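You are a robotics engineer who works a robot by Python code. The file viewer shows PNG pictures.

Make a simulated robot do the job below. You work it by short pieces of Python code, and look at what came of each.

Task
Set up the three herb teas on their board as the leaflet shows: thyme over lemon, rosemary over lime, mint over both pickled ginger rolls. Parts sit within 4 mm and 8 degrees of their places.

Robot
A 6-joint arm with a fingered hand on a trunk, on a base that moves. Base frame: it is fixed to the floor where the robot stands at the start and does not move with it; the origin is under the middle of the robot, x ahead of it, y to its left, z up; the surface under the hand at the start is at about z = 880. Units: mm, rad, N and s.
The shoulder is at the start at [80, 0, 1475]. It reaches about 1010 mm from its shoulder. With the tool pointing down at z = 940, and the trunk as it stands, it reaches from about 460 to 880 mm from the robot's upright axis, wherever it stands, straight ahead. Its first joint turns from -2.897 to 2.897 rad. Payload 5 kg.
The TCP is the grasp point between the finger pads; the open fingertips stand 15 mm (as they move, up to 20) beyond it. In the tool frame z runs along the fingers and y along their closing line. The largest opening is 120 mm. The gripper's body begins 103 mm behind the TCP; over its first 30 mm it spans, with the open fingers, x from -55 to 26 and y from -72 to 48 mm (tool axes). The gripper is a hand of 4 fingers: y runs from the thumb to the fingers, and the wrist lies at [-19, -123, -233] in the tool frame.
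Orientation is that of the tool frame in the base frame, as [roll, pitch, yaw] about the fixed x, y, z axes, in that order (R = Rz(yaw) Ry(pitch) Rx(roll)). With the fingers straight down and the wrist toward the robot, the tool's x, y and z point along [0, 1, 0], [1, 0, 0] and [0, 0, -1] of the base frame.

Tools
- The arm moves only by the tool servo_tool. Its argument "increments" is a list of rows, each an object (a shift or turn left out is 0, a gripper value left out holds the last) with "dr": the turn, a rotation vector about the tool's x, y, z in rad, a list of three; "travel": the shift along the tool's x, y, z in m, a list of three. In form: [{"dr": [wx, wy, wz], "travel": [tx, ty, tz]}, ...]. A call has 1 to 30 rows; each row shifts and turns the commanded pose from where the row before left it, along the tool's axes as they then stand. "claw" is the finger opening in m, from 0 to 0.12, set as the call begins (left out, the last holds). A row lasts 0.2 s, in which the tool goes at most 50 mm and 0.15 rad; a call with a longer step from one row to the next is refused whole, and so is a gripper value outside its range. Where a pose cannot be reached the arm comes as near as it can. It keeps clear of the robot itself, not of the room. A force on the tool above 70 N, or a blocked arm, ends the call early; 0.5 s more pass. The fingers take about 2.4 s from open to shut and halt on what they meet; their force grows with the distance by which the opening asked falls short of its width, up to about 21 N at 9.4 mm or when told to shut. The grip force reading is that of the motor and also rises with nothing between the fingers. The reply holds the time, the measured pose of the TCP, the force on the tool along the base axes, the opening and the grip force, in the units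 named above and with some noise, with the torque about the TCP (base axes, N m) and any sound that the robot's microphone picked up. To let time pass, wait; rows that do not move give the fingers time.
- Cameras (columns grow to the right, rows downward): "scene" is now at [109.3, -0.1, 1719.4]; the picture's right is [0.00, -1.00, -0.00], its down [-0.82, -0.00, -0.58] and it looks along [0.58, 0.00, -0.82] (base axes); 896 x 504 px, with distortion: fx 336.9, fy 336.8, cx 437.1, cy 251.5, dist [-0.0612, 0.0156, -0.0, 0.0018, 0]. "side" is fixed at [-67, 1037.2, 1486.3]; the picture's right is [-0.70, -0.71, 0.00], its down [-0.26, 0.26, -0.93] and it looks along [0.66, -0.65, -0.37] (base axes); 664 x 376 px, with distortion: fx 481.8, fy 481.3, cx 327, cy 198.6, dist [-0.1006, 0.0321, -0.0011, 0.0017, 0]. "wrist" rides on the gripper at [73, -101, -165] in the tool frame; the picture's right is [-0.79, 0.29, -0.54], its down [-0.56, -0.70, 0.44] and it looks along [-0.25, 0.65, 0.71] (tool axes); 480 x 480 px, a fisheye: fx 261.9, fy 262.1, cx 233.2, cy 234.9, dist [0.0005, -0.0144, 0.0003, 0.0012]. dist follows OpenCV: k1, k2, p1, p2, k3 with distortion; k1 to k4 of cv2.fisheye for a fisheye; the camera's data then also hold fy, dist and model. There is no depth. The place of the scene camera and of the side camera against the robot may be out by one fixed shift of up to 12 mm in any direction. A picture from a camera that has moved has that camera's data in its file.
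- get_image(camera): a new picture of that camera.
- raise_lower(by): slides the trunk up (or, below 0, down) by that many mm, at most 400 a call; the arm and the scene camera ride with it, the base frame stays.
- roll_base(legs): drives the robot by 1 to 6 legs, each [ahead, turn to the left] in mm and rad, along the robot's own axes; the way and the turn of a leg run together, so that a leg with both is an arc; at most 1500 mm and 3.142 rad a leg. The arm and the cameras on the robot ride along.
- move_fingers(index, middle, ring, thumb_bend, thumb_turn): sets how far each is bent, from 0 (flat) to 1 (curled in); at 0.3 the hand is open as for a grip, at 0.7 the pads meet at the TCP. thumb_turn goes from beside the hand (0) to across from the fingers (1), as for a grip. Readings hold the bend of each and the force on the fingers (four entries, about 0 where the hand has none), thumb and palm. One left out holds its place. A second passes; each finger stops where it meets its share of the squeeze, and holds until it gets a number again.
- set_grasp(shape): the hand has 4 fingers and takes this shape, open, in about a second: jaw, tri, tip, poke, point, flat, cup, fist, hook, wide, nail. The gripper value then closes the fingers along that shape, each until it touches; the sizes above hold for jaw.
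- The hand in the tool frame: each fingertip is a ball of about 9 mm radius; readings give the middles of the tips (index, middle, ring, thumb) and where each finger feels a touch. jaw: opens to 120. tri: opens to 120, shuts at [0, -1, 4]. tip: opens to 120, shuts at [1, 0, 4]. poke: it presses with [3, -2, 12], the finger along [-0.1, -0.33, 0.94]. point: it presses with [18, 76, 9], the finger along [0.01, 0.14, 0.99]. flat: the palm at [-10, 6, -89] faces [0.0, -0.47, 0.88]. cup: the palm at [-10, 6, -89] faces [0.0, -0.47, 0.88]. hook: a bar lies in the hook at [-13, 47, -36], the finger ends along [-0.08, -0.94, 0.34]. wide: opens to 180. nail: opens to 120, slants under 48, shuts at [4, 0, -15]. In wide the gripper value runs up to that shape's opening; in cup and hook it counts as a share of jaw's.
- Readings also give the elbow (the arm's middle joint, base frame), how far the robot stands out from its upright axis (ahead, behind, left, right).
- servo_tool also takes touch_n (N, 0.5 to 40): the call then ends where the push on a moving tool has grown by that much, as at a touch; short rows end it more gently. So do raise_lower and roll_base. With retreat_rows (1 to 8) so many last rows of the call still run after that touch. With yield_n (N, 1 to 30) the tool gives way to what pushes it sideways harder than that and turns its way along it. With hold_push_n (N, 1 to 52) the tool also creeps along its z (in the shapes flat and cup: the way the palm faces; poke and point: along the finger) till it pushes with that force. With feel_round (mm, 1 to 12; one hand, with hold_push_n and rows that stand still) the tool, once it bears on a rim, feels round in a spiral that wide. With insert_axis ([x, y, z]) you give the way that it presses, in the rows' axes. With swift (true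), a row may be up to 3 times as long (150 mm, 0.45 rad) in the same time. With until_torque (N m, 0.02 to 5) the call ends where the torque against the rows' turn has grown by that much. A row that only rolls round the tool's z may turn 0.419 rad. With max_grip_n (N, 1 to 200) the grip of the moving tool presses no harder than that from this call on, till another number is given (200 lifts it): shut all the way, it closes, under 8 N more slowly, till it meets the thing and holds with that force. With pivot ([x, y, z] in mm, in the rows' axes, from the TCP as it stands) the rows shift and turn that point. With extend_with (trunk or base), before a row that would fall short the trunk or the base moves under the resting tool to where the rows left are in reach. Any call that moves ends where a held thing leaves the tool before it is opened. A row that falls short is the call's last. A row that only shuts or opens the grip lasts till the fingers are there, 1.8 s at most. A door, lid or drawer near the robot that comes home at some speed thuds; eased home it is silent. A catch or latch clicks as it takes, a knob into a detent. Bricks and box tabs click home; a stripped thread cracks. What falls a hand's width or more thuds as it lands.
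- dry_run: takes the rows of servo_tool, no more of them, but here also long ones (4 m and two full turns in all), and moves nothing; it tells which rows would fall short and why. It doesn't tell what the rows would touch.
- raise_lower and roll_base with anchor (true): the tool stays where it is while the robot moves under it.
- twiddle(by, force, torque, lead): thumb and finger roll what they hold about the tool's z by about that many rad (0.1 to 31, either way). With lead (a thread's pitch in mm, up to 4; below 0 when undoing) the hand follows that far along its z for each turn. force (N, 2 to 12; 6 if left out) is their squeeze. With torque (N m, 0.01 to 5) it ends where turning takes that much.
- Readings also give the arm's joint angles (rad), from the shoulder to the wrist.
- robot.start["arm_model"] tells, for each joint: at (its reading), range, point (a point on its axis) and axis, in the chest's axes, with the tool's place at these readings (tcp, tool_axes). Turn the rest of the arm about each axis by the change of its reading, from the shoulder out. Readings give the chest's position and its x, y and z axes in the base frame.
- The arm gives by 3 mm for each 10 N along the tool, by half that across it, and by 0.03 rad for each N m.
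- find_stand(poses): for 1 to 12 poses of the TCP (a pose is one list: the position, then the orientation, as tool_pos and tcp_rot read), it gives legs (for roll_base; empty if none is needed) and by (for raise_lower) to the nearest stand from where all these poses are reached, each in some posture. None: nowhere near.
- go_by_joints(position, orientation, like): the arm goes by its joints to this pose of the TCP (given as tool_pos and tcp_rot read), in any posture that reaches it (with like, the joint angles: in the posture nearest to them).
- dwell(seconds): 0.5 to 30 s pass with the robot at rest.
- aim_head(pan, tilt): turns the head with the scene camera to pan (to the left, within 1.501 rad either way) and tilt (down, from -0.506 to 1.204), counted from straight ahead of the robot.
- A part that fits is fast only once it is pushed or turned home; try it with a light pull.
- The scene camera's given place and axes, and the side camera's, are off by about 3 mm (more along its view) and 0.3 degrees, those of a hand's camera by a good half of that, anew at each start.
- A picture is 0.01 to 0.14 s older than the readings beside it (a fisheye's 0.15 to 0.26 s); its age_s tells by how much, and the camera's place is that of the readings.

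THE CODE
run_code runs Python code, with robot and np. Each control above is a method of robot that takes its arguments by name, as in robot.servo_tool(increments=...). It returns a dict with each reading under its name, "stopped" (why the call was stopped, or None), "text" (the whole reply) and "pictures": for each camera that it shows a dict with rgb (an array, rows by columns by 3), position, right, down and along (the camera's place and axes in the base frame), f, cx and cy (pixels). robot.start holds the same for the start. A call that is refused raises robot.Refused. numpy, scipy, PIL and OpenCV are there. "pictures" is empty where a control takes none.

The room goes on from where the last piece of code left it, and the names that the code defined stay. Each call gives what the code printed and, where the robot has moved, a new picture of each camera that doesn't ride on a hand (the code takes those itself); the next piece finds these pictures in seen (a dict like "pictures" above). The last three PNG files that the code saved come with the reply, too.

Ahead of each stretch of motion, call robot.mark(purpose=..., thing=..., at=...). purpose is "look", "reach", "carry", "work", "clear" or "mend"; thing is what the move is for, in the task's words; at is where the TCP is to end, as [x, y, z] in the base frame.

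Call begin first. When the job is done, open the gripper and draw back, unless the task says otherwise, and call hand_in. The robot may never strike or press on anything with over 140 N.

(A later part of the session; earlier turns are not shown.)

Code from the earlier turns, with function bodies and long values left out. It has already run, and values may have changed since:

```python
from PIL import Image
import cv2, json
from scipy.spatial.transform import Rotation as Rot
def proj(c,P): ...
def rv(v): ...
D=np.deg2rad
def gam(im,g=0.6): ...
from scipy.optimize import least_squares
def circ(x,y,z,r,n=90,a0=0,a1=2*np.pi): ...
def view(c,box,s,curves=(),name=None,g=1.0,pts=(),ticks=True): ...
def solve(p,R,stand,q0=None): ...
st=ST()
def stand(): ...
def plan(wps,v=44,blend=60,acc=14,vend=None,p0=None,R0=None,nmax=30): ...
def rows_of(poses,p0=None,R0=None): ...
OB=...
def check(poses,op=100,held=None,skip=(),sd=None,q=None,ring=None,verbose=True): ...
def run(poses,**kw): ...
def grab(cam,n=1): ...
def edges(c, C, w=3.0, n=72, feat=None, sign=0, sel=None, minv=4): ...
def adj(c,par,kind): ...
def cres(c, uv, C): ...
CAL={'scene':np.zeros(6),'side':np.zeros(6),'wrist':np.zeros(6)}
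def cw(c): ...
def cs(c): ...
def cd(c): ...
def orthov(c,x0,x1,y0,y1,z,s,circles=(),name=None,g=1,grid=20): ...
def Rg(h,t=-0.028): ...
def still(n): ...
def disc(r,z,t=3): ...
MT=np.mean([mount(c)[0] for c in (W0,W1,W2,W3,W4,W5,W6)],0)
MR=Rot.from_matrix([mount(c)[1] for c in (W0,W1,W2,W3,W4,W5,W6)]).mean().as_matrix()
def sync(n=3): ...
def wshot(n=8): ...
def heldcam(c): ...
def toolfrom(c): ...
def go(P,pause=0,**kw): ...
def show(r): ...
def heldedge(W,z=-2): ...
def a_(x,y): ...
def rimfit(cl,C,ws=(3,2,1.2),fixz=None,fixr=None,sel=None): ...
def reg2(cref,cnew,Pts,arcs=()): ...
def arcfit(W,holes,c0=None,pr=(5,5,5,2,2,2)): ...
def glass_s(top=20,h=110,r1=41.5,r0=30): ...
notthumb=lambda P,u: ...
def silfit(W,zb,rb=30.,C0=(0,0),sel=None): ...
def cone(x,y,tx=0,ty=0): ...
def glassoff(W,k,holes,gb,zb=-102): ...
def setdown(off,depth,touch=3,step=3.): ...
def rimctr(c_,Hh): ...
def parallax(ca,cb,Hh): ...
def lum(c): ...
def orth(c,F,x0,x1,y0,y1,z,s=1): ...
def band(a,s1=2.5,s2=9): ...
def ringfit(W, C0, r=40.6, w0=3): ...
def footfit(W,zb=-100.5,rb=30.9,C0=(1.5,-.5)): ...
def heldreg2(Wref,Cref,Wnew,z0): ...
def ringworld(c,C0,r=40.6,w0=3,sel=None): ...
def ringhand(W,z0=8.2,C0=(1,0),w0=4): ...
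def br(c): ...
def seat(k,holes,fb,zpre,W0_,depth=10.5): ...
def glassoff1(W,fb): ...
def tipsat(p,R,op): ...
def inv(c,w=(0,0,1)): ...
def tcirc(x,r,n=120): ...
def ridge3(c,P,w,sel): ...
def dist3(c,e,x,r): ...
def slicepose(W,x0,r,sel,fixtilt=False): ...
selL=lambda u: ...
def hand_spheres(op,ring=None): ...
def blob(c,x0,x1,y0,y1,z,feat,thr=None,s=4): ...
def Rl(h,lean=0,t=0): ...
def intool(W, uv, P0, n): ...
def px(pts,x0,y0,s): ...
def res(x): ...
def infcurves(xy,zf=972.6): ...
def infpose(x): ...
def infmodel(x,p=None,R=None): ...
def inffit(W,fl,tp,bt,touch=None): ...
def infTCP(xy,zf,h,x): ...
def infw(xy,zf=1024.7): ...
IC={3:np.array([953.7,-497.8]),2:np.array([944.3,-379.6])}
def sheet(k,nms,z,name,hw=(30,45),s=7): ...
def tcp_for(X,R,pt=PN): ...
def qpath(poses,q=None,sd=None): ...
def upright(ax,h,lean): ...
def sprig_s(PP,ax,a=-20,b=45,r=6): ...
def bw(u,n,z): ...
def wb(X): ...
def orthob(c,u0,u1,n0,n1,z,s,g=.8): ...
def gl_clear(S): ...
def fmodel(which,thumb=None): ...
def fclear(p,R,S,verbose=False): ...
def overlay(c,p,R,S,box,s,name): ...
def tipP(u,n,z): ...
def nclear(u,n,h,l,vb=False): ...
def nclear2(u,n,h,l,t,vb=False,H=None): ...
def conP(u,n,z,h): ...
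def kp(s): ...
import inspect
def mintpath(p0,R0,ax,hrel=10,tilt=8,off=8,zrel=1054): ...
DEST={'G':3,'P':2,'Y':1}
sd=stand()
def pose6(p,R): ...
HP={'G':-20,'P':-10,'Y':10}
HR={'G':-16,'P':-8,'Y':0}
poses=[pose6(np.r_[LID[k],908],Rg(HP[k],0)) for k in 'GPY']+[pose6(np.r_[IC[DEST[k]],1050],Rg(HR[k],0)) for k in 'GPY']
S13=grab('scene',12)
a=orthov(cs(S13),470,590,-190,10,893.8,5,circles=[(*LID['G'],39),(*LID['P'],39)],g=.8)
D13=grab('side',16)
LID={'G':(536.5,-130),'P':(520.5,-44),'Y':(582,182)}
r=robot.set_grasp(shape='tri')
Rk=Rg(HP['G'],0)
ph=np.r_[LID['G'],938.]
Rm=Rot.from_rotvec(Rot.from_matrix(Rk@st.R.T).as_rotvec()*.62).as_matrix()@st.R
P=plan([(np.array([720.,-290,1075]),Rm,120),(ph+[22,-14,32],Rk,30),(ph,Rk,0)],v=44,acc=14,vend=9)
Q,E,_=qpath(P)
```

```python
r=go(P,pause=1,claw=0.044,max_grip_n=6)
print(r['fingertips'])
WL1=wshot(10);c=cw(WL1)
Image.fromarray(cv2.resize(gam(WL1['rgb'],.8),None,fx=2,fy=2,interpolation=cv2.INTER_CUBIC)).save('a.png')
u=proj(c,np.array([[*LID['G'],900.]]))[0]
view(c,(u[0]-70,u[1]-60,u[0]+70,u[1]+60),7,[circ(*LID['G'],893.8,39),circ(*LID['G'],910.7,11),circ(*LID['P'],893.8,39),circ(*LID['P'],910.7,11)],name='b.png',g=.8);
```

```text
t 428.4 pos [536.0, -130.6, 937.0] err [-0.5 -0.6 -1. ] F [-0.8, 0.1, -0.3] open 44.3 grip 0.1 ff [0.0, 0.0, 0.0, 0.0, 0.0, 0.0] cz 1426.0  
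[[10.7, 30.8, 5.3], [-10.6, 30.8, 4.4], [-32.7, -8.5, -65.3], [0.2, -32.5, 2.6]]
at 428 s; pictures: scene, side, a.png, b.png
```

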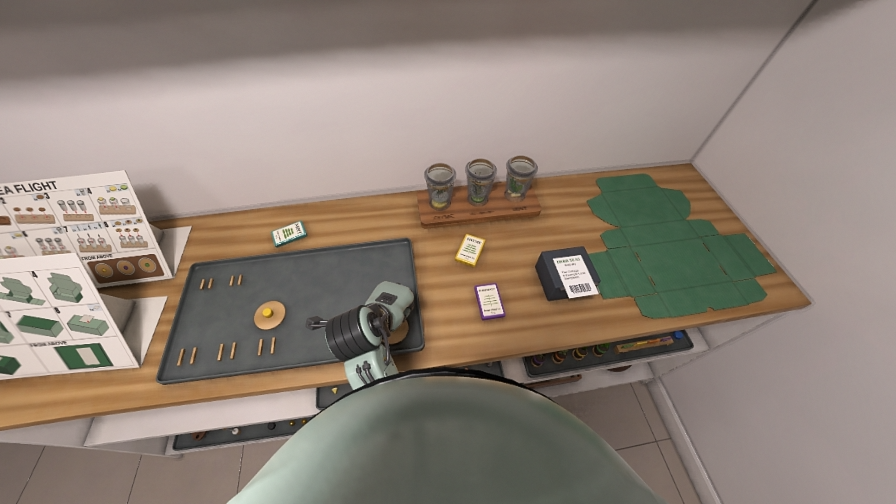

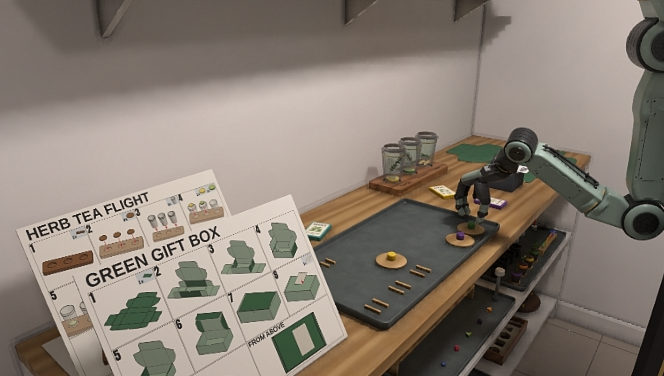

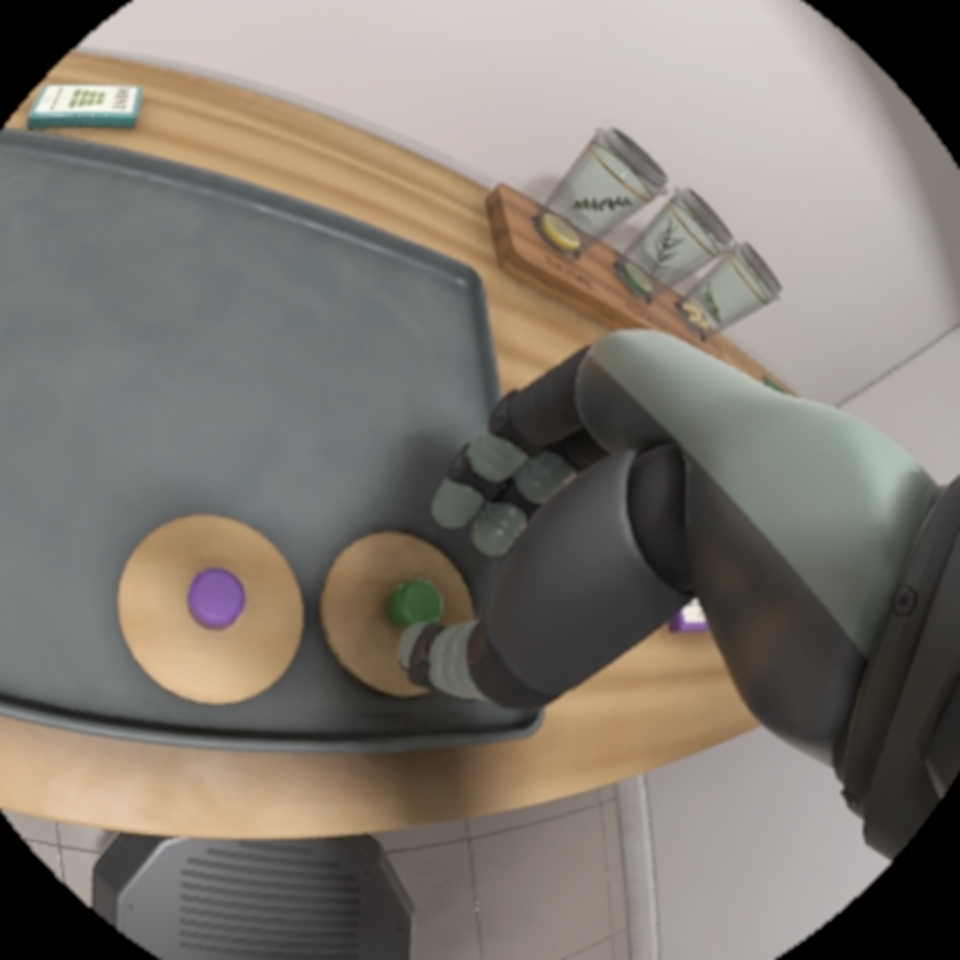

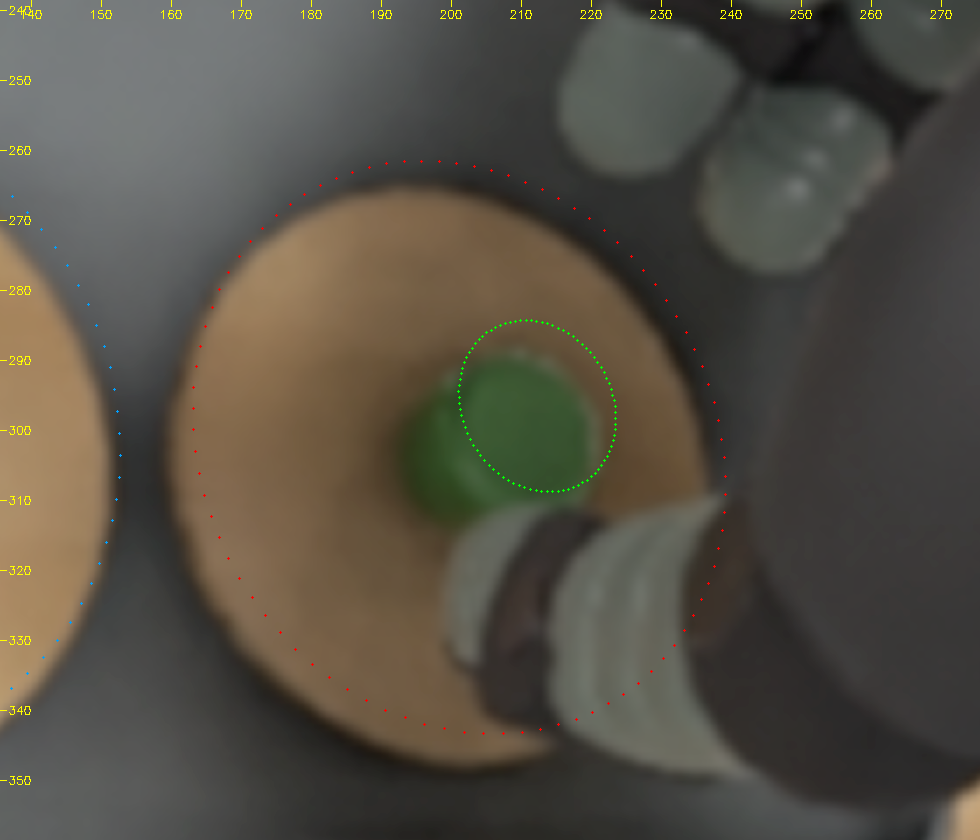

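```python
def lidfit(c,C0,z=893.8,r=39.,free='r',w0=6,feat=(1,0,-1),sel=None,vb=True):
    C=np.r_[C0,z,r].astype(float)
    for w in(w0,2.5,1.5):
        e=edges(c,C,w,n=120,feat=feat,sign=1,sel=sel,minv=3)
        if free=='r': f=lambda x:np.r_[x[:2],z,x[2]];x0=np.r_[C[:2],C[3]]
        elif free=='z': f=lambda x:np.r_[x[:3],r];x0=C[:3]
        else: f=lambda x:np.r_[x[:2],z,r];x0=C[:2]
        s=least_squares(lambda x:cres(c,e,f(x)),x0,loss='cauchy',f_scale=.3);C=f(s.x)
    if vb: print('lid',C.round(1),len(e),'med %.2f'%np.median(np.abs(s.fun)))
    return C,e
for k in'GP':
    for fr in'rz': C,e=lidfit(c,LID[k]+np.array([-3,3]),free=fr)
CG,eG=lidfit(c,(533,-127));CP,eP=lidfit(c,(517,-41))
a=view(c,(180,275,240,330),11,[circ(*CG[:2],908.5,11),circ(*CG[:2],894.5,11)],g=.7)
b=view(c,(78,272,138,327),11,[circ(*CP[:2],908.5,11),circ(*CP[:2],894.5,11)],g=.8)
Image.fromarray(np.hstack([a,b])).save('a.png')
print(np.array(c['position']).round(0))
# side view of the knob heights
Image.fromarray(np.hstack([view(cd(D13),(440,212,490,252),13,[circ(*CG[:2],908.5,11),circ(*CG),circ(*CP[:2],908.5,11),circ(*CP)],g=.8),view(cd(D13),(440,212,490,252),13,g=.8)])).save('b.png')
```

```text
lid [ 531.9 -127.7  893.8   38.6] 97 med 0.11
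lid [ 532.7 -128.8  891.4   39. ] 97 med 0.11
lid [516.1 -43.9 893.8  38.3] 120 med 0.10
lid [517.  -44.1 890.2  39. ] 120 med 0.10
lid [ 531.9 -127.7  893.8   38.5] 97 med 0.19
lid [516.1 -43.9 893.8  38.3] 120 med 0.10
[ 465.  -29. 1102.]
at 428 s; pictures: a.png, b.png
```

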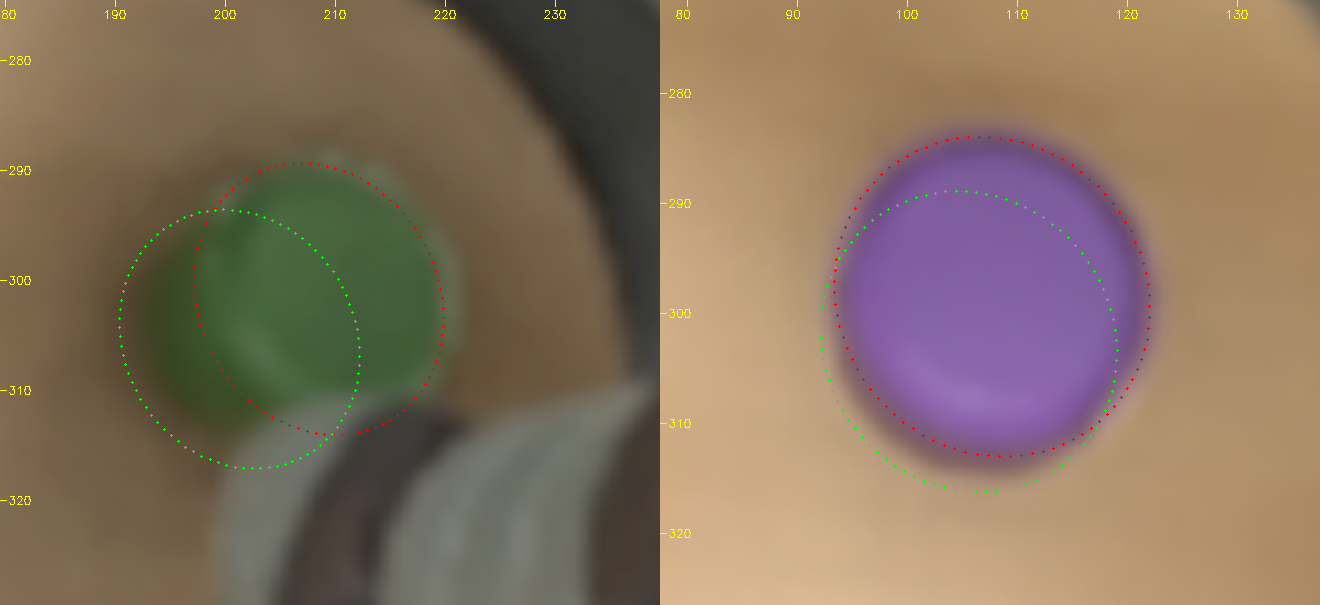

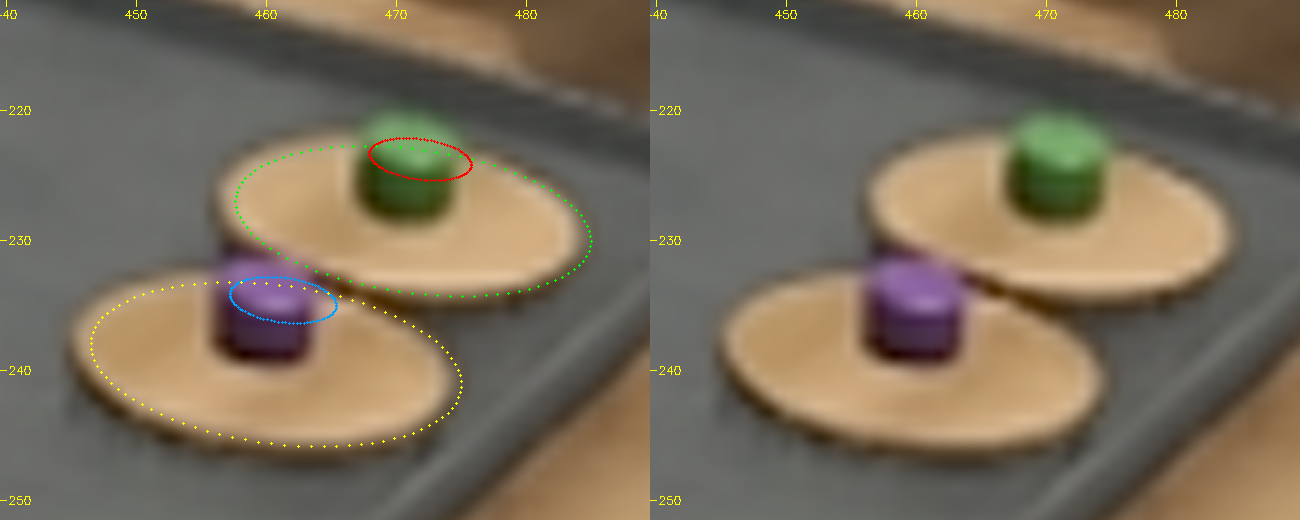

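```python
LID['G']=(532.1,-128.0);LID['P']=(516.4,-43.9)
def Rlid(h): return Rl(h,0,D(-3))
KN=np.array([0,1.,4.])
def lid_tcp(xy,R,z): 
    p=np.r_[xy,0]-R@KN;p[2]=z;return p
Rk=Rlid(HP['G']);pk=lid_tcp(LID['G'],Rk,911.7)
P=plan([(pk+[0,0,14],Rk,6),(pk,Rk,0)],v=10,acc=7,vend=3)
r=go(P,claw=0.032);print(r['fingertips'],r.get('touch'))
if max(r['finger forces'])<4:
    r=run(still(1),claw=0.0,max_grip_n=6);print(r['fingertips'],r.get('touch'))
WL2=wshot(6);c=cw(WL2)
view(c,(150,220,290,340),7,[circ(*LID['G'],893.8,38.5),circ(*LID['G'],909,11)],name='b.png',g=.7);
```

```text
t 429.7 pos [531.0, -127.2, 913.3] err [0.  0.4 1.6] F [-0.2, 0.5, 4.0] open 30.5 grip 0.0 ff [0.0, 0.0, 0.0, 0.0, 3.6, 0.1] cz 1426.1  {'touch': [None, None, None, [5.3, -29.8, 15.2]]}
[[11.1, 24.7, 4.5], [-11.1, 25.0, 4.6], [-32.7, -8.5, -65.3], [0.2, -26.1, 4.4]] [None, None, None, [5.3, -29.8, 15.2]]
t 430.4 pos [531.4, -127.5, 913.3] err [0.4 0.1 1.6] F [1.3, -0.8, 4.1] open 18.4 grip 0.0 ff [1.0, 0.8, 0.1, 0.0, 3.7, 0.0] cz 1426.0  {'mean force': [-0.11, 0.06, 3.68], 'touch': [[6.2, 11.4, 4.5], [-8.3, 13.1, 5.0], None, [4.4, -24.4, 15.8]]}
[[11.6, 17.3, 6.6], [-11.0, 20.5, 5.0], [-32.7, -8.5, -65.3], [0.4, -19.6, 4.1]] [[6.2, 11.4, 4.5], [-8.3, 13.1, 5.0], None, [4.4, -24.4, 15.8]]
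at 430 s; pictures: scene, side, b.png
```

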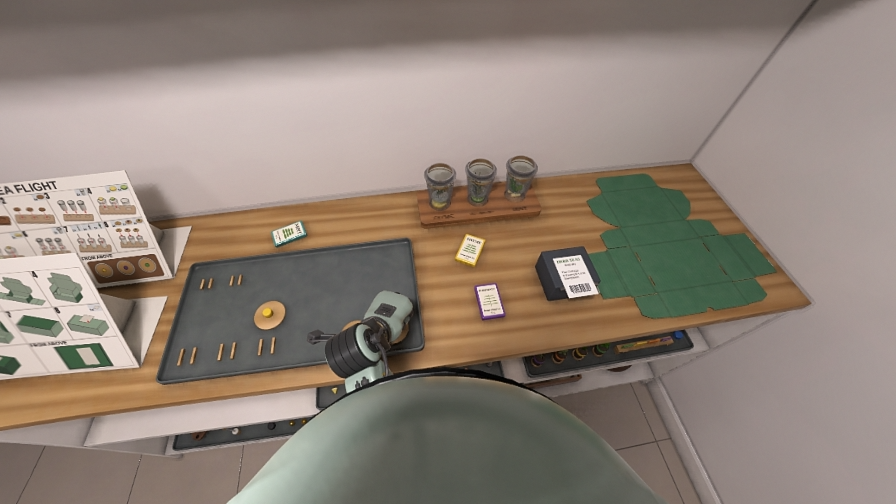

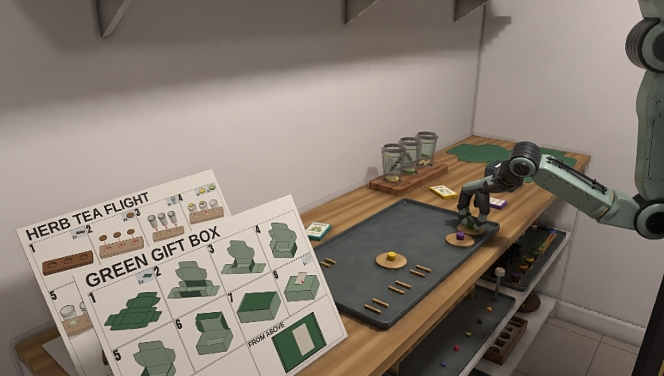

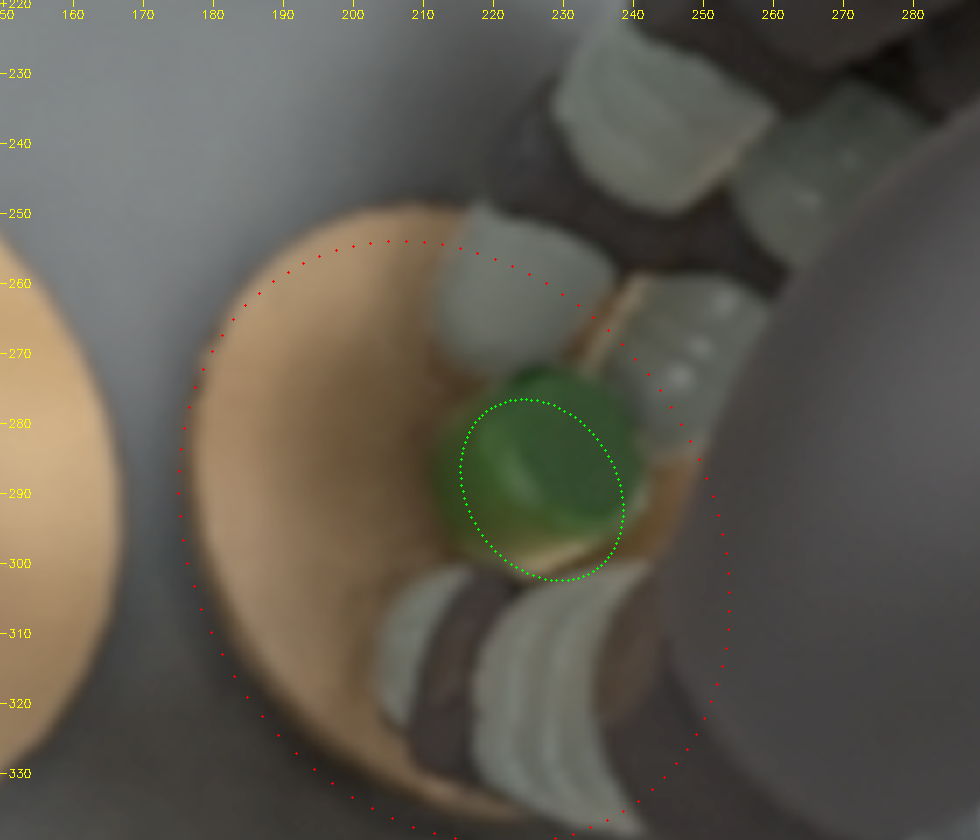

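```python
p5=st.p.copy()
r=run([(p5+[0,0,d],st.R) for d in(1.2,2.2,2.2,2.2)],claw=0.0,max_grip_n=6);print(r['fingertips'],r.get('touch'))
WL3=wshot(6)
if r['gripper_force']>3 and min(r['finger forces'][0],r['finger forces'][1],r['finger forces'][4])>.8:
    robot.mark(purpose='carry',thing='green lid',at=[*[float(v) for v in IC[3]],1053.])
    r=run([(p5+[0,0,d],st.R) for d in(7,15,22)]);print(r['fingertips'],r.get('touch'))
    WL3=wshot(6)
c=cw(WL3)
view(c,(150,220,290,350),7,name='b.png',g=.7);
```

```text
t 431.7 pos [531.4, -127.2, 913.8] err [ 0.4  0.4 -0.1] F [-0.4, 0.2, 0.0] open 13.8 grip 5.8 ff [3.4, 3.4, 0.0, 0.0, 5.6, 0.1] cz 1426.0  {'mean force': [-0.06, 0.21, -0.31], 'touch': [[4.7, 12.2, 5.4], [-8.5, 15.2, 4.1], None, [-0.3, -5.7, 3.5]]}
[[11.5, 14.9, 5.0], [-11.3, 21.0, 3.9], [-32.5, -7.6, -72.3], [-0.2, -13.8, 3.8]] [[4.7, 12.2, 5.4], [-8.5, 15.2, 4.1], None, [-0.3, -5.7, 3.5]]
t 432.7 pos [531.9, -126.3, 934.1] err [0.9 1.3 0.4] F [0.3, 0.1, -0.6] open 13.8 grip 5.7 ff [3.5, 3.5, 0.0, 0.0, 5.6, 0.1] cz 1426.0  {'touch': [[5.6, 12.6, 4.4], [-7.8, 15.4, 4.0], None, [-1.1, -6.2, 4.3]]}
[[11.5, 14.9, 5.0], [-11.3, 21.0, 3.9], [-32.5, -5.2, -77.9], [-0.2, -13.8, 3.8]] [[5.6, 12.6, 4.4], [-7.8, 15.4, 4.0], None, [-1.1, -6.2, 4.3]]
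at 433 s; pictures: scene, side, b.png
```

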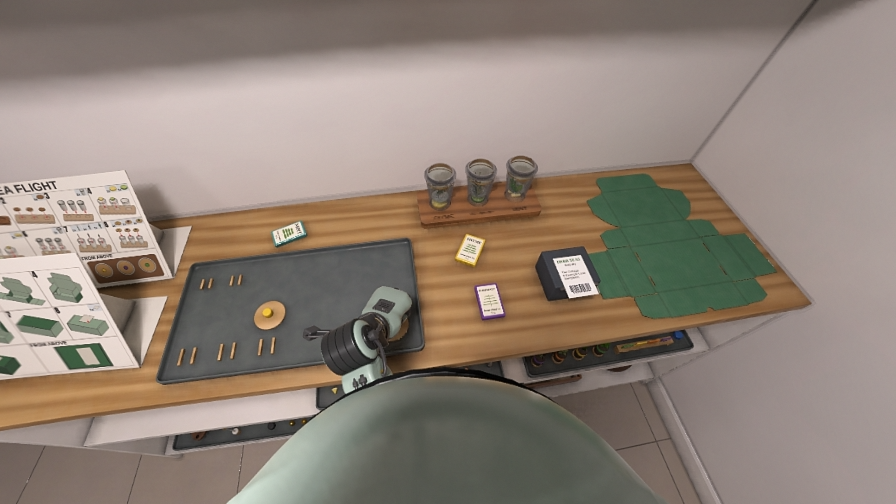

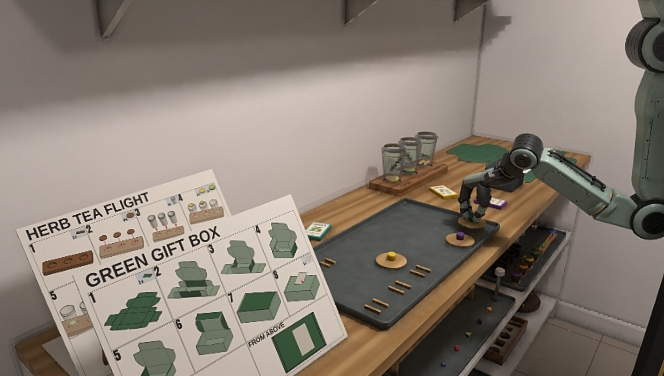

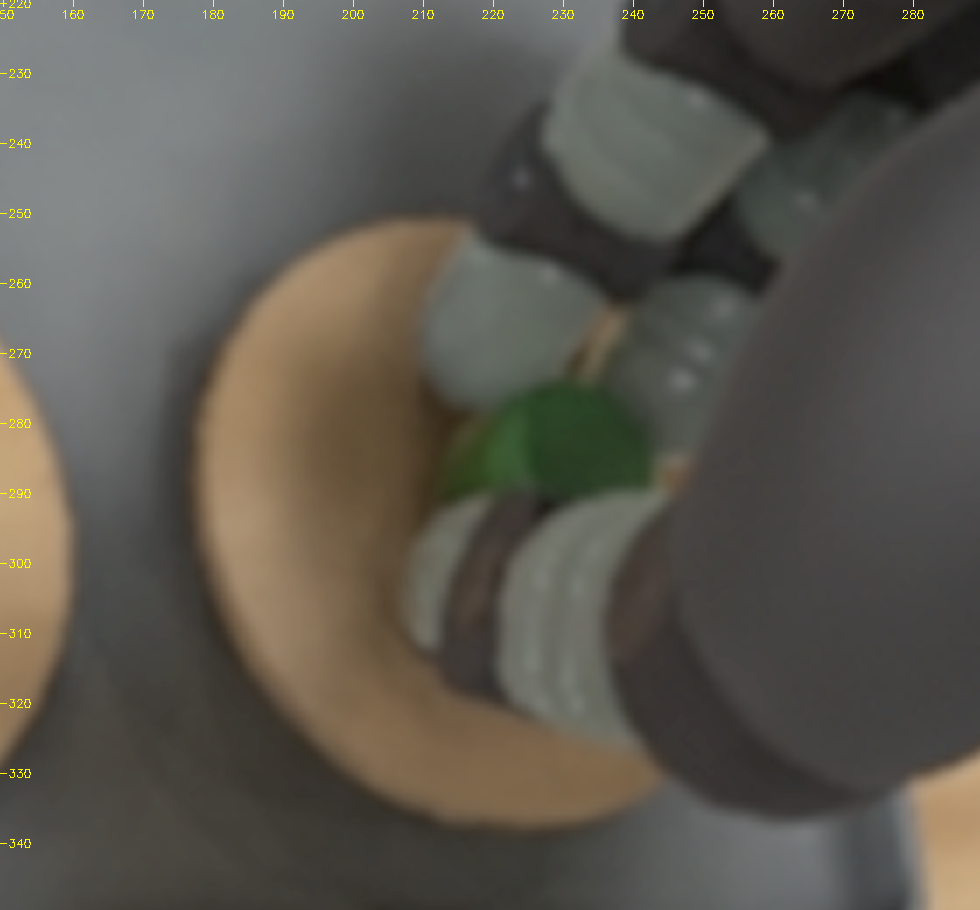

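```python
def heldlid(Wp,R,x0=(-3,4),zb=20.,r=38.5,vb=True):
    # picture re-expressed with the tool at the origin in orientation R; level circle fit, then a tilted one
    d=dict(Wp);d['position']=R@MT;d['right'],d['down'],d['along']=MR@R.T;h=adj(d,CAL['wrist'],'wrist')
    c0=R@np.r_[x0,zb]
    im=Wp['rgb']
    def sel(P,u):
        a=np.degrees(np.arctan2(*((P-c0)@R)[[1,0]]));return -112<a<62
    C,e=lidfit(h,c0[:2],z=c0[2],r=r,free='z',w0=4,sel=sel,vb=vb)
    def pts(x,a):
        Q=rv([x[3],x[4],0]);return x[:3]+np.c_[r*np.cos(a),r*np.sin(a),0*a]@Q.T
    def res(x):
        U=proj(h,pts(x,np.linspace(0,2*np.pi,1440)));dd=np.linalg.norm(e[:,None]-U[None],axis=2);j=dd.argmin(1).clip(1,1438)
        t=U[j+1]-U[j-1];t/=np.linalg.norm(t,axis=1)[:,None];v=e-U[j];return v[:,0]*t[:,1]-v[:,1]*t[:,0]
    s=least_squares(res,np.r_[C[:3],0,0],loss='cauchy',f_scale=.3,x_scale=[1,1,1,.02,.02])
    if vb: print('tool',(C[:3]@R).round(1),'tilted fit',(s.x[:3]@R).round(1),np.degrees(s.x[3:]).round(1),'med %.2f'%np.median(np.abs(s.fun)))
    return C[:3]@R,h,e,C
LG,h,e,C=heldlid(WL3,st.R)
view(h,(150,220,290,350),7,[circ(*C)],pts=e,name='b.png',g=.7)
print('expected z of the rim top below the TCP',913.9-893.8)
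def lidpath(k,Lt,zc=1054.):
    g=DEST[k];Rr=Rlid(HR[k]);pe=np.r_[IC[g],zc]-Rr@Lt
    d=pe[:2]-st.p[:2];d/=np.linalg.norm(d)
    Rm=lambda f: Rot.from_rotvec(Rot.from_matrix(Rr@st.R.T).as_rotvec()*f).as_matrix()@st.R
    return plan([(np.r_[st.p[:2]+d*60,st.p[2]+48],Rm(.12),50),(np.r_[pe[:2]-d*135,pe[2]+20],Rm(.8),70),(np.r_[pe[:2]-d*12,pe[2]+12],Rr,16),(pe,Rr,0)],v=44,acc=12,vend=8)
for k in('lidG','knobG'): OB.pop(k,None)
P=lidpath('G',LG)
held=disc(39,LG[2]+7);print(held[:3])
check(P,op=14,held=held,ring=False)
print(robot.dry_run(increments=rows_of(P+[(P[-1][0]-[0,0,20],P[-1][1])]))['text'])
```

```text
lid [  1.5  -2.3 -16.4  38.5] 60 med 0.22
tool [-1.6  1.4 16.5] tilted fit [-2.3  2.8 17.4] [-3.3 -2.8] med 0.10
expected z of the rim top below the TCP 20.100000000000023
[[36.    0.   23.53  3.  ]
 [31.18 17.99 23.53  3.  ]
 [18.02 31.17 23.53  3.  ]]
18 rows; ik err 0.0 q4 0.96..2.38 q6 -1.70..-1.22 q2min -0.22 dqmax 0.16 | near: {'hand-G3': (30, 17), 'hand-C3': (22, 17), 'hand-wall': (34, 17), 'held-G3': (17, 17), 'held-G2': (34, 13), 'held-lidP': (24, 0), 'held-C2': (27, 13), 'held-C3': (8, 17), 'held-top': (32, 0)}
every row is in reach
fingertips at the last pose, as now bent (base frame): [[970.0, -489.0, 1046.0], [969.0, -512.0, 1047.0], [934.0, -525.0, 1128.0], [939.0, -492.0, 1046.0]]
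at 433 s; pictures: scene, side, b.png
```

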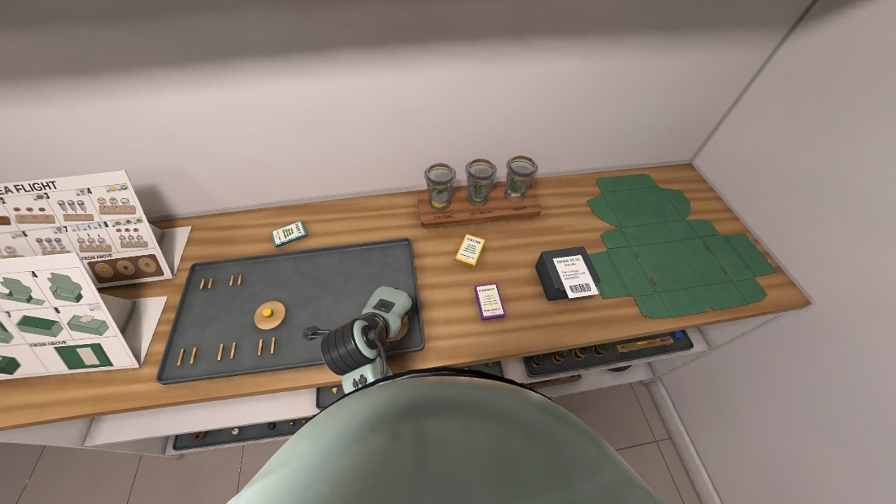

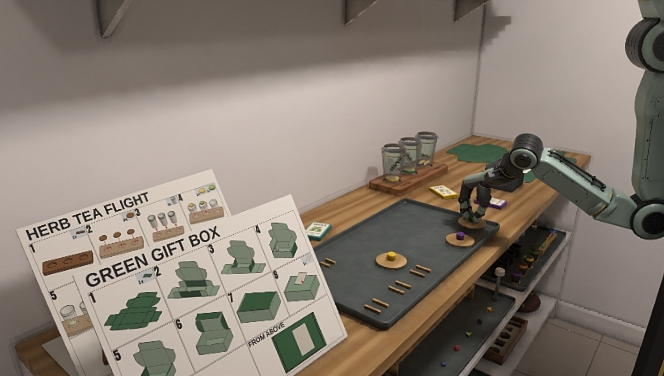

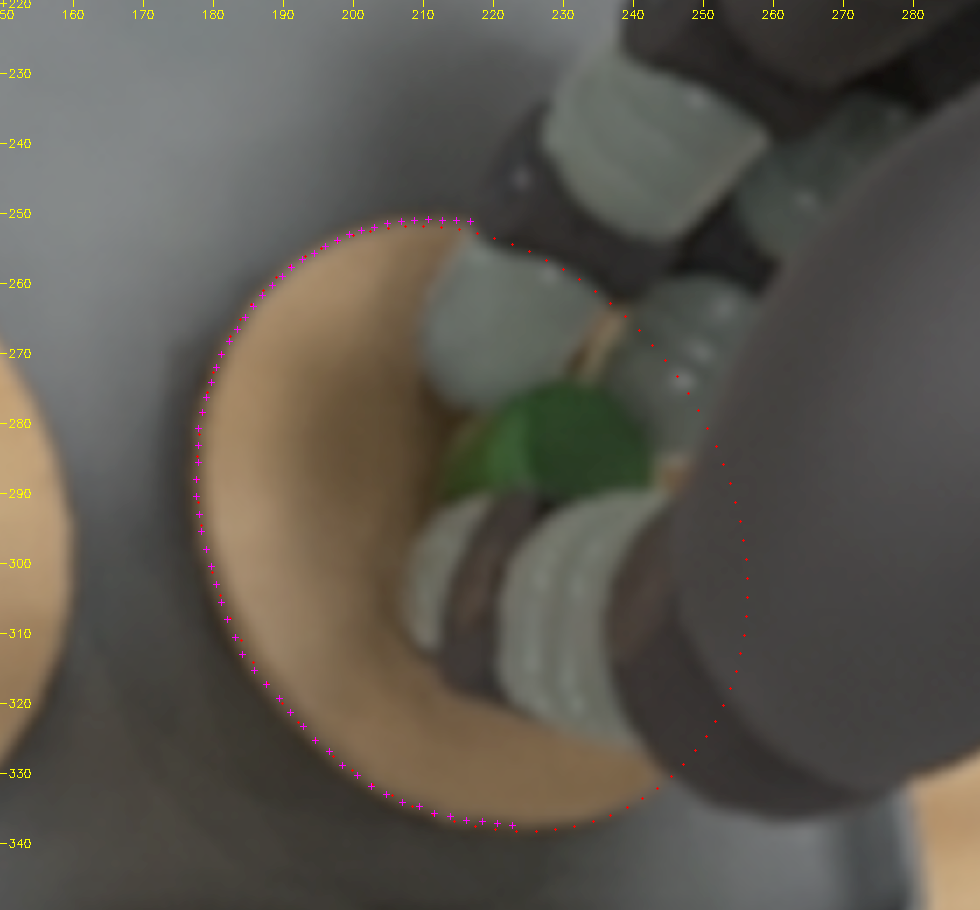

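```python
LG=np.array([-2.9,3.8,19.])
P=lidpath('G',LG,zc=1053.)
r=go(P,pause=1);print(r['fingertips'],r.get('touch'))
WL4=wshot(10);c=cw(WL4)
Image.fromarray(cv2.resize(gam(WL4['rgb'],.8),None,fx=2,fy=2,interpolation=cv2.INTER_CUBIC)).save('a.png')
L2,h,e,C=heldlid(WL4,st.R,r=39.)
Cr,er=ringworld(c,(*IC[3],1011.2))
view(c,(120,210,290,380),6,infw(IC[3])[:2]+[circ(*Cr)],name='b.png',g=.8);
```

```text
t 436.8 pos [949.9, -494.3, 1072.9] err [ 0.  -0.6  1.1] F [0.8, -1.3, -1.0] open 13.1 grip 6.2 ff [3.0, 3.4, 0.0, 0.0, 5.3, 0.0] cz 1426.0  {'touch': [[5.1, 12.2, 4.8], [-7.8, 14.8, 5.1], None, [-0.4, -5.9, 4.5]]}
[[11.5, 14.9, 5.0], [-10.3, 21.1, 4.7], [-32.5, -5.2, -77.9], [-0.2, -13.8, 3.8]] [[5.1, 12.2, 4.8], [-7.8, 14.8, 5.1], None, [-0.4, -5.9, 4.5]]
lid [  1.6  -2.5 -16.4  39. ] 59 med 0.22
tool [-1.9  1.4 16.5] tilted fit [-3.   3.9 20.8] [-0.7 -3. ] med 0.08
Traceback (most recent call last):
  File "code239", line 8, in <module>
    Cr,er=ringworld(c,(*IC[3],1011.2))
          ~~~~~~~~~^^^^^^^^^^^^^^^^^^^
  File "code67", line 9, in ringworld
    e=ridge(d,C,w,n=120,sel=sel,minv=1.5)
  File "code45", line 7, in ridge
    P=circ(*C,n=n);u=proj(c,P);t=np.roll(u,-1,0)-np.roll(u,1,0);t/=np.linalg.norm(t,axis=1)[:,None];nr=np.c_[t[:,1],-t[:,0]]
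TypeError: circ() missing 1 required positional argument: 'r'
at 437 s; pictures: scene, side, a.png
```

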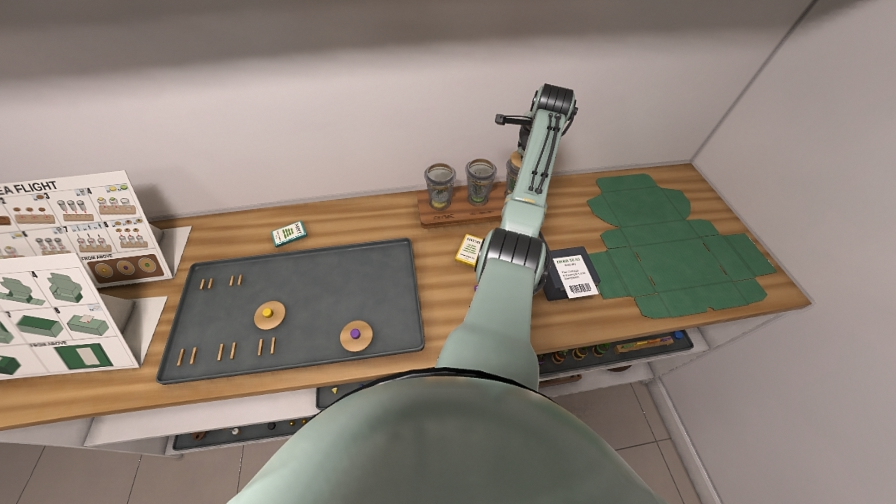

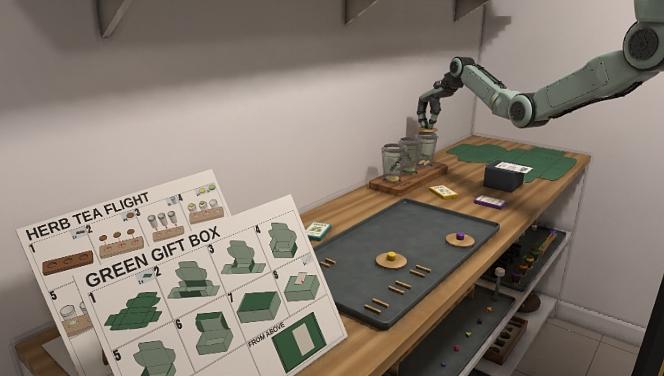

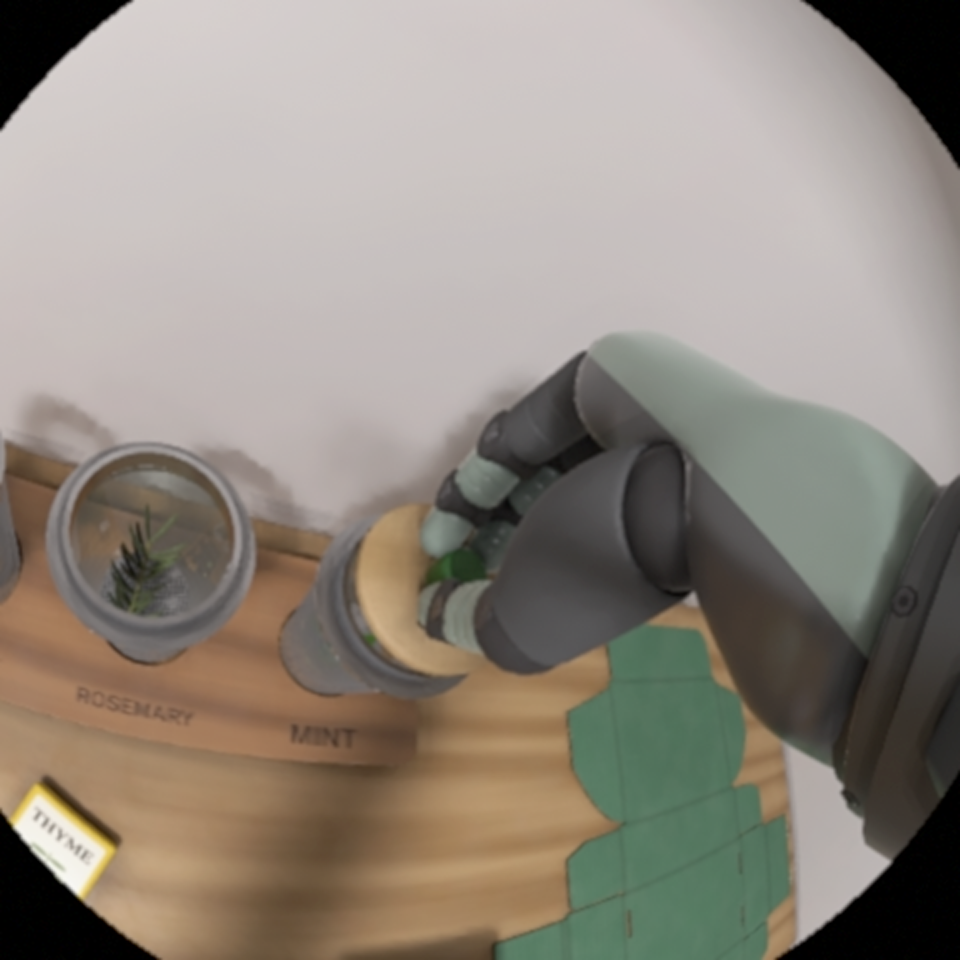

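```python
c=cw(WL4)
a=view(c,(130,235,260,365),5.3,infw(IC[3])[:2]+[circ(*IC[3],1034.1,37)],g=.8)
b=view(c,(10,210,140,340),5.3,infw(IC[2])[:2]+[circ(*IC[2],1034.1,37)],g=.8)
Image.fromarray(np.hstack([a,b])).save('a.png')
view(c,(130,235,260,365),8,g=.8,name='b.png')
D14=grab('side',16);view(cd(D14),(408,112,448,150),20,g=.8,name='c.png');
```

```text
at 437 s; pictures: a.png, b.png, c.png
```

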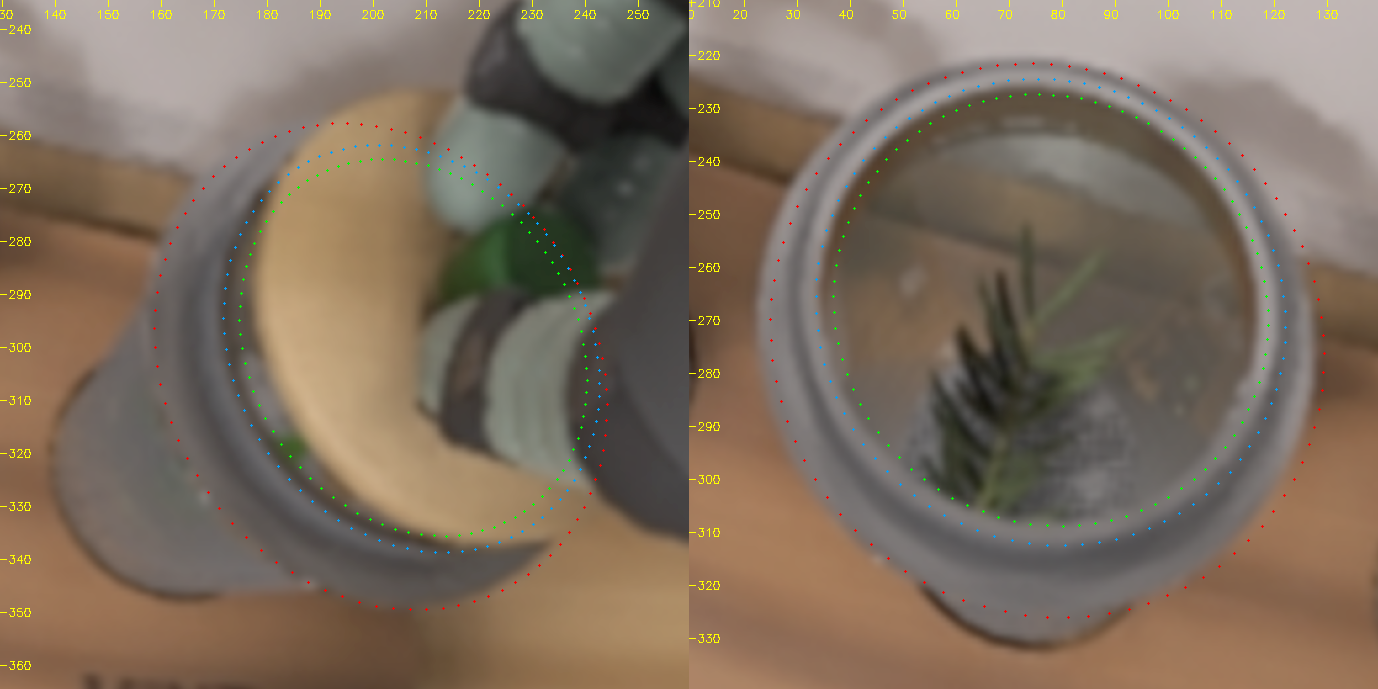

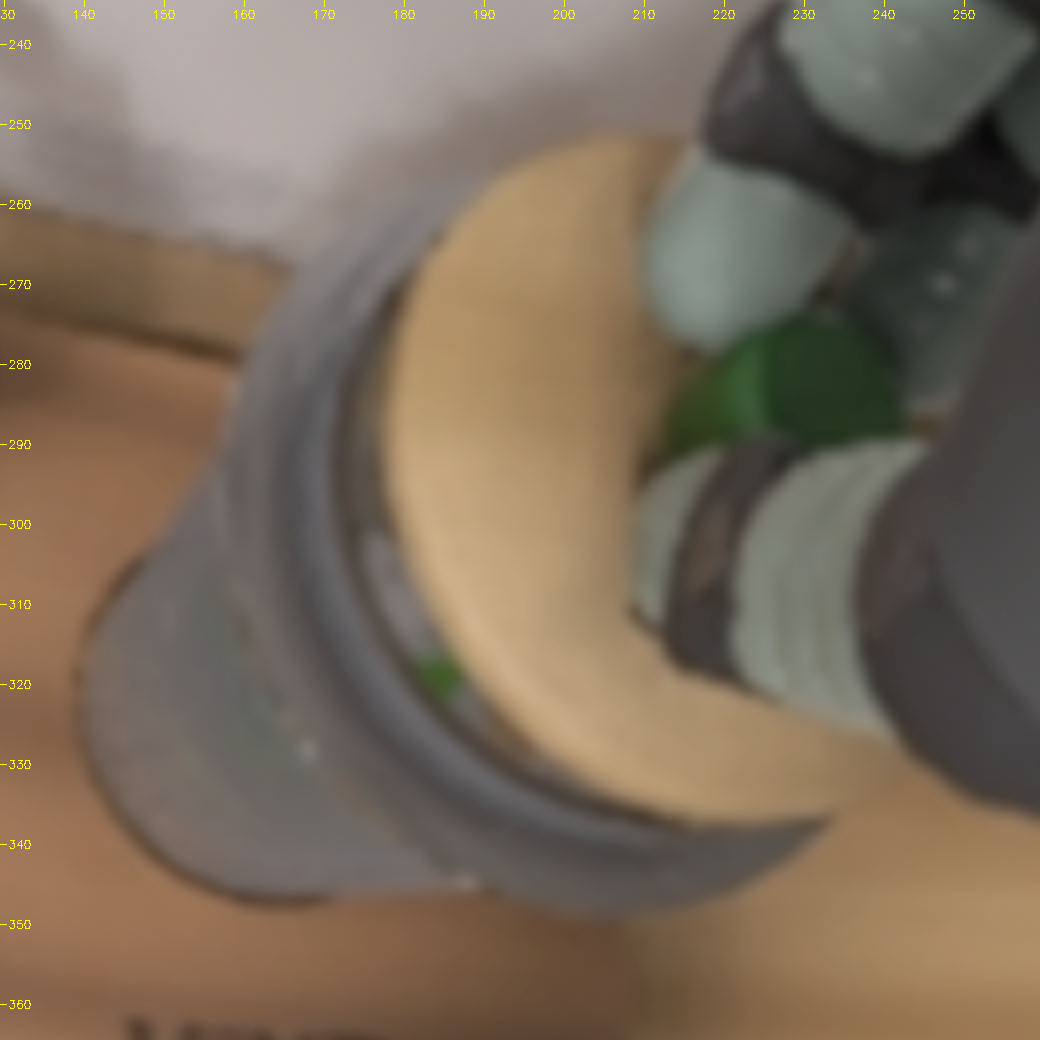

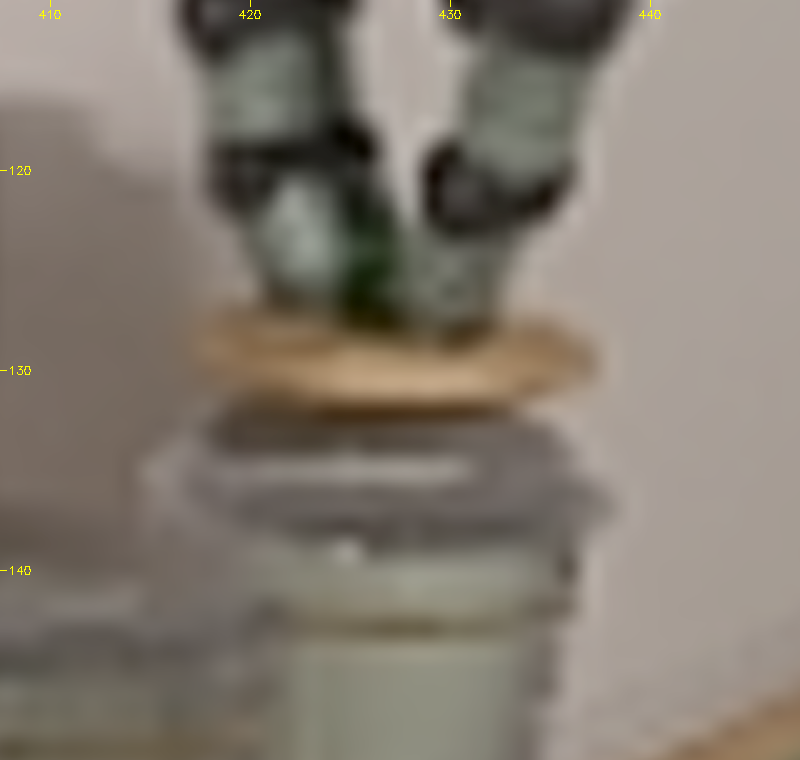

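```python
def fitcirc(c,C0,sign,feat=None,sel=None,free='',w0=3.5,minv=1.5,vb=True):
    C=np.array(C0,float)
    for w in(w0,2,1.3):
        e=edges(c,C,w,n=120,feat=feat,sign=sign,sel=sel,minv=minv);C1=C.copy()
        idx=[0,1]+([2] if 'z' in free else [])+([3] if 'r' in free else [])
        def f(x): K=C1.copy();K[idx]=x;return K
        s=least_squares(lambda x:cres(c,e,f(x)),C[idx],loss='cauchy',f_scale=.3);C=f(s.x)
    if vb: print(C.round(1),len(e),'med %.2f'%np.median(np.abs(s.fun)))
    return C,e
ang=lambda P,c0: np.degrees(np.arctan2(P[1]-c0[1],P[0]-c0[0]))%360
print('glass 2');Ca,ea=fitcirc(c,(IC[2][0]-1,IC[2][1]+1.5,1033.3,34.2),-1,free='r');fitcirc(c,Ca,-1)
print('glass 3');
Cb,eb=fitcirc(c,(IC[3][0]-1,IC[3][1]+1.5,1033.3,Ca[3]),-1,sel=lambda P,u:62<ang(P,IC[3])<175,w0=2)
Cf,ef=fitcirc(c,(IC[3][0]-1,IC[3][1]+1.5,1023.3,45.5),-1,feat=(1,0,-1),sel=lambda P,u:(55<ang(P,IC[3])<75 or 158<ang(P,IC[3])<205),w0=2.5)
Cf2,ef2=fitcirc(c,(IC[2][0]-1,IC[2][1]+1.5,1023.3,45.5),-1,feat=(1,0,-1),sel=lambda P,u:(70<ang(P,IC[2])<140 or 200<ang(P,IC[2])<280),w0=2.5,free='r')
pt,Rt=WL4['tool'];print('tool in this picture',pt.round(1),'cmd',st.p.round(1),'lid centre',(pt+Rt@np.array([-3,3.9,20.])).round(1), 'rot err',np.degrees(Rot.from_matrix(Rt@st.R.T).as_rotvec()).round(2))
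a=view(c,(150,245,240,360),6,[circ(*Cb),circ(*Cf)],pts=np.r_[eb,ef],g=.7)
b=view(c,(15,215,135,330),6,[circ(*Ca),circ(*Cf2)],pts=np.r_[ea,ef2],g=.8)
Image.fromarray(np.hstack([a,b])).save('a.png')
```

```text
glass 2
[ 944.9 -377.4 1033.3   34.7] 120 med 0.10
[ 944.9 -377.4 1033.3   34.7] 120 med 0.10
glass 3
[ 953.4 -494.9 1033.3   34.7] 39 med 0.25
[ 954.2 -496.5 1023.3   45.5] 21 med 0.10
[ 945.  -377.3 1023.3   46.1] 47 med 0.11
tool in this picture [ 949.7 -493.6 1072.8] cmd [ 949.9 -493.7 1071.8] lid centre [ 953.6 -497.8 1053. ] rot err [0.1  0.11 0.13]
at 437 s; pictures: a.png
```

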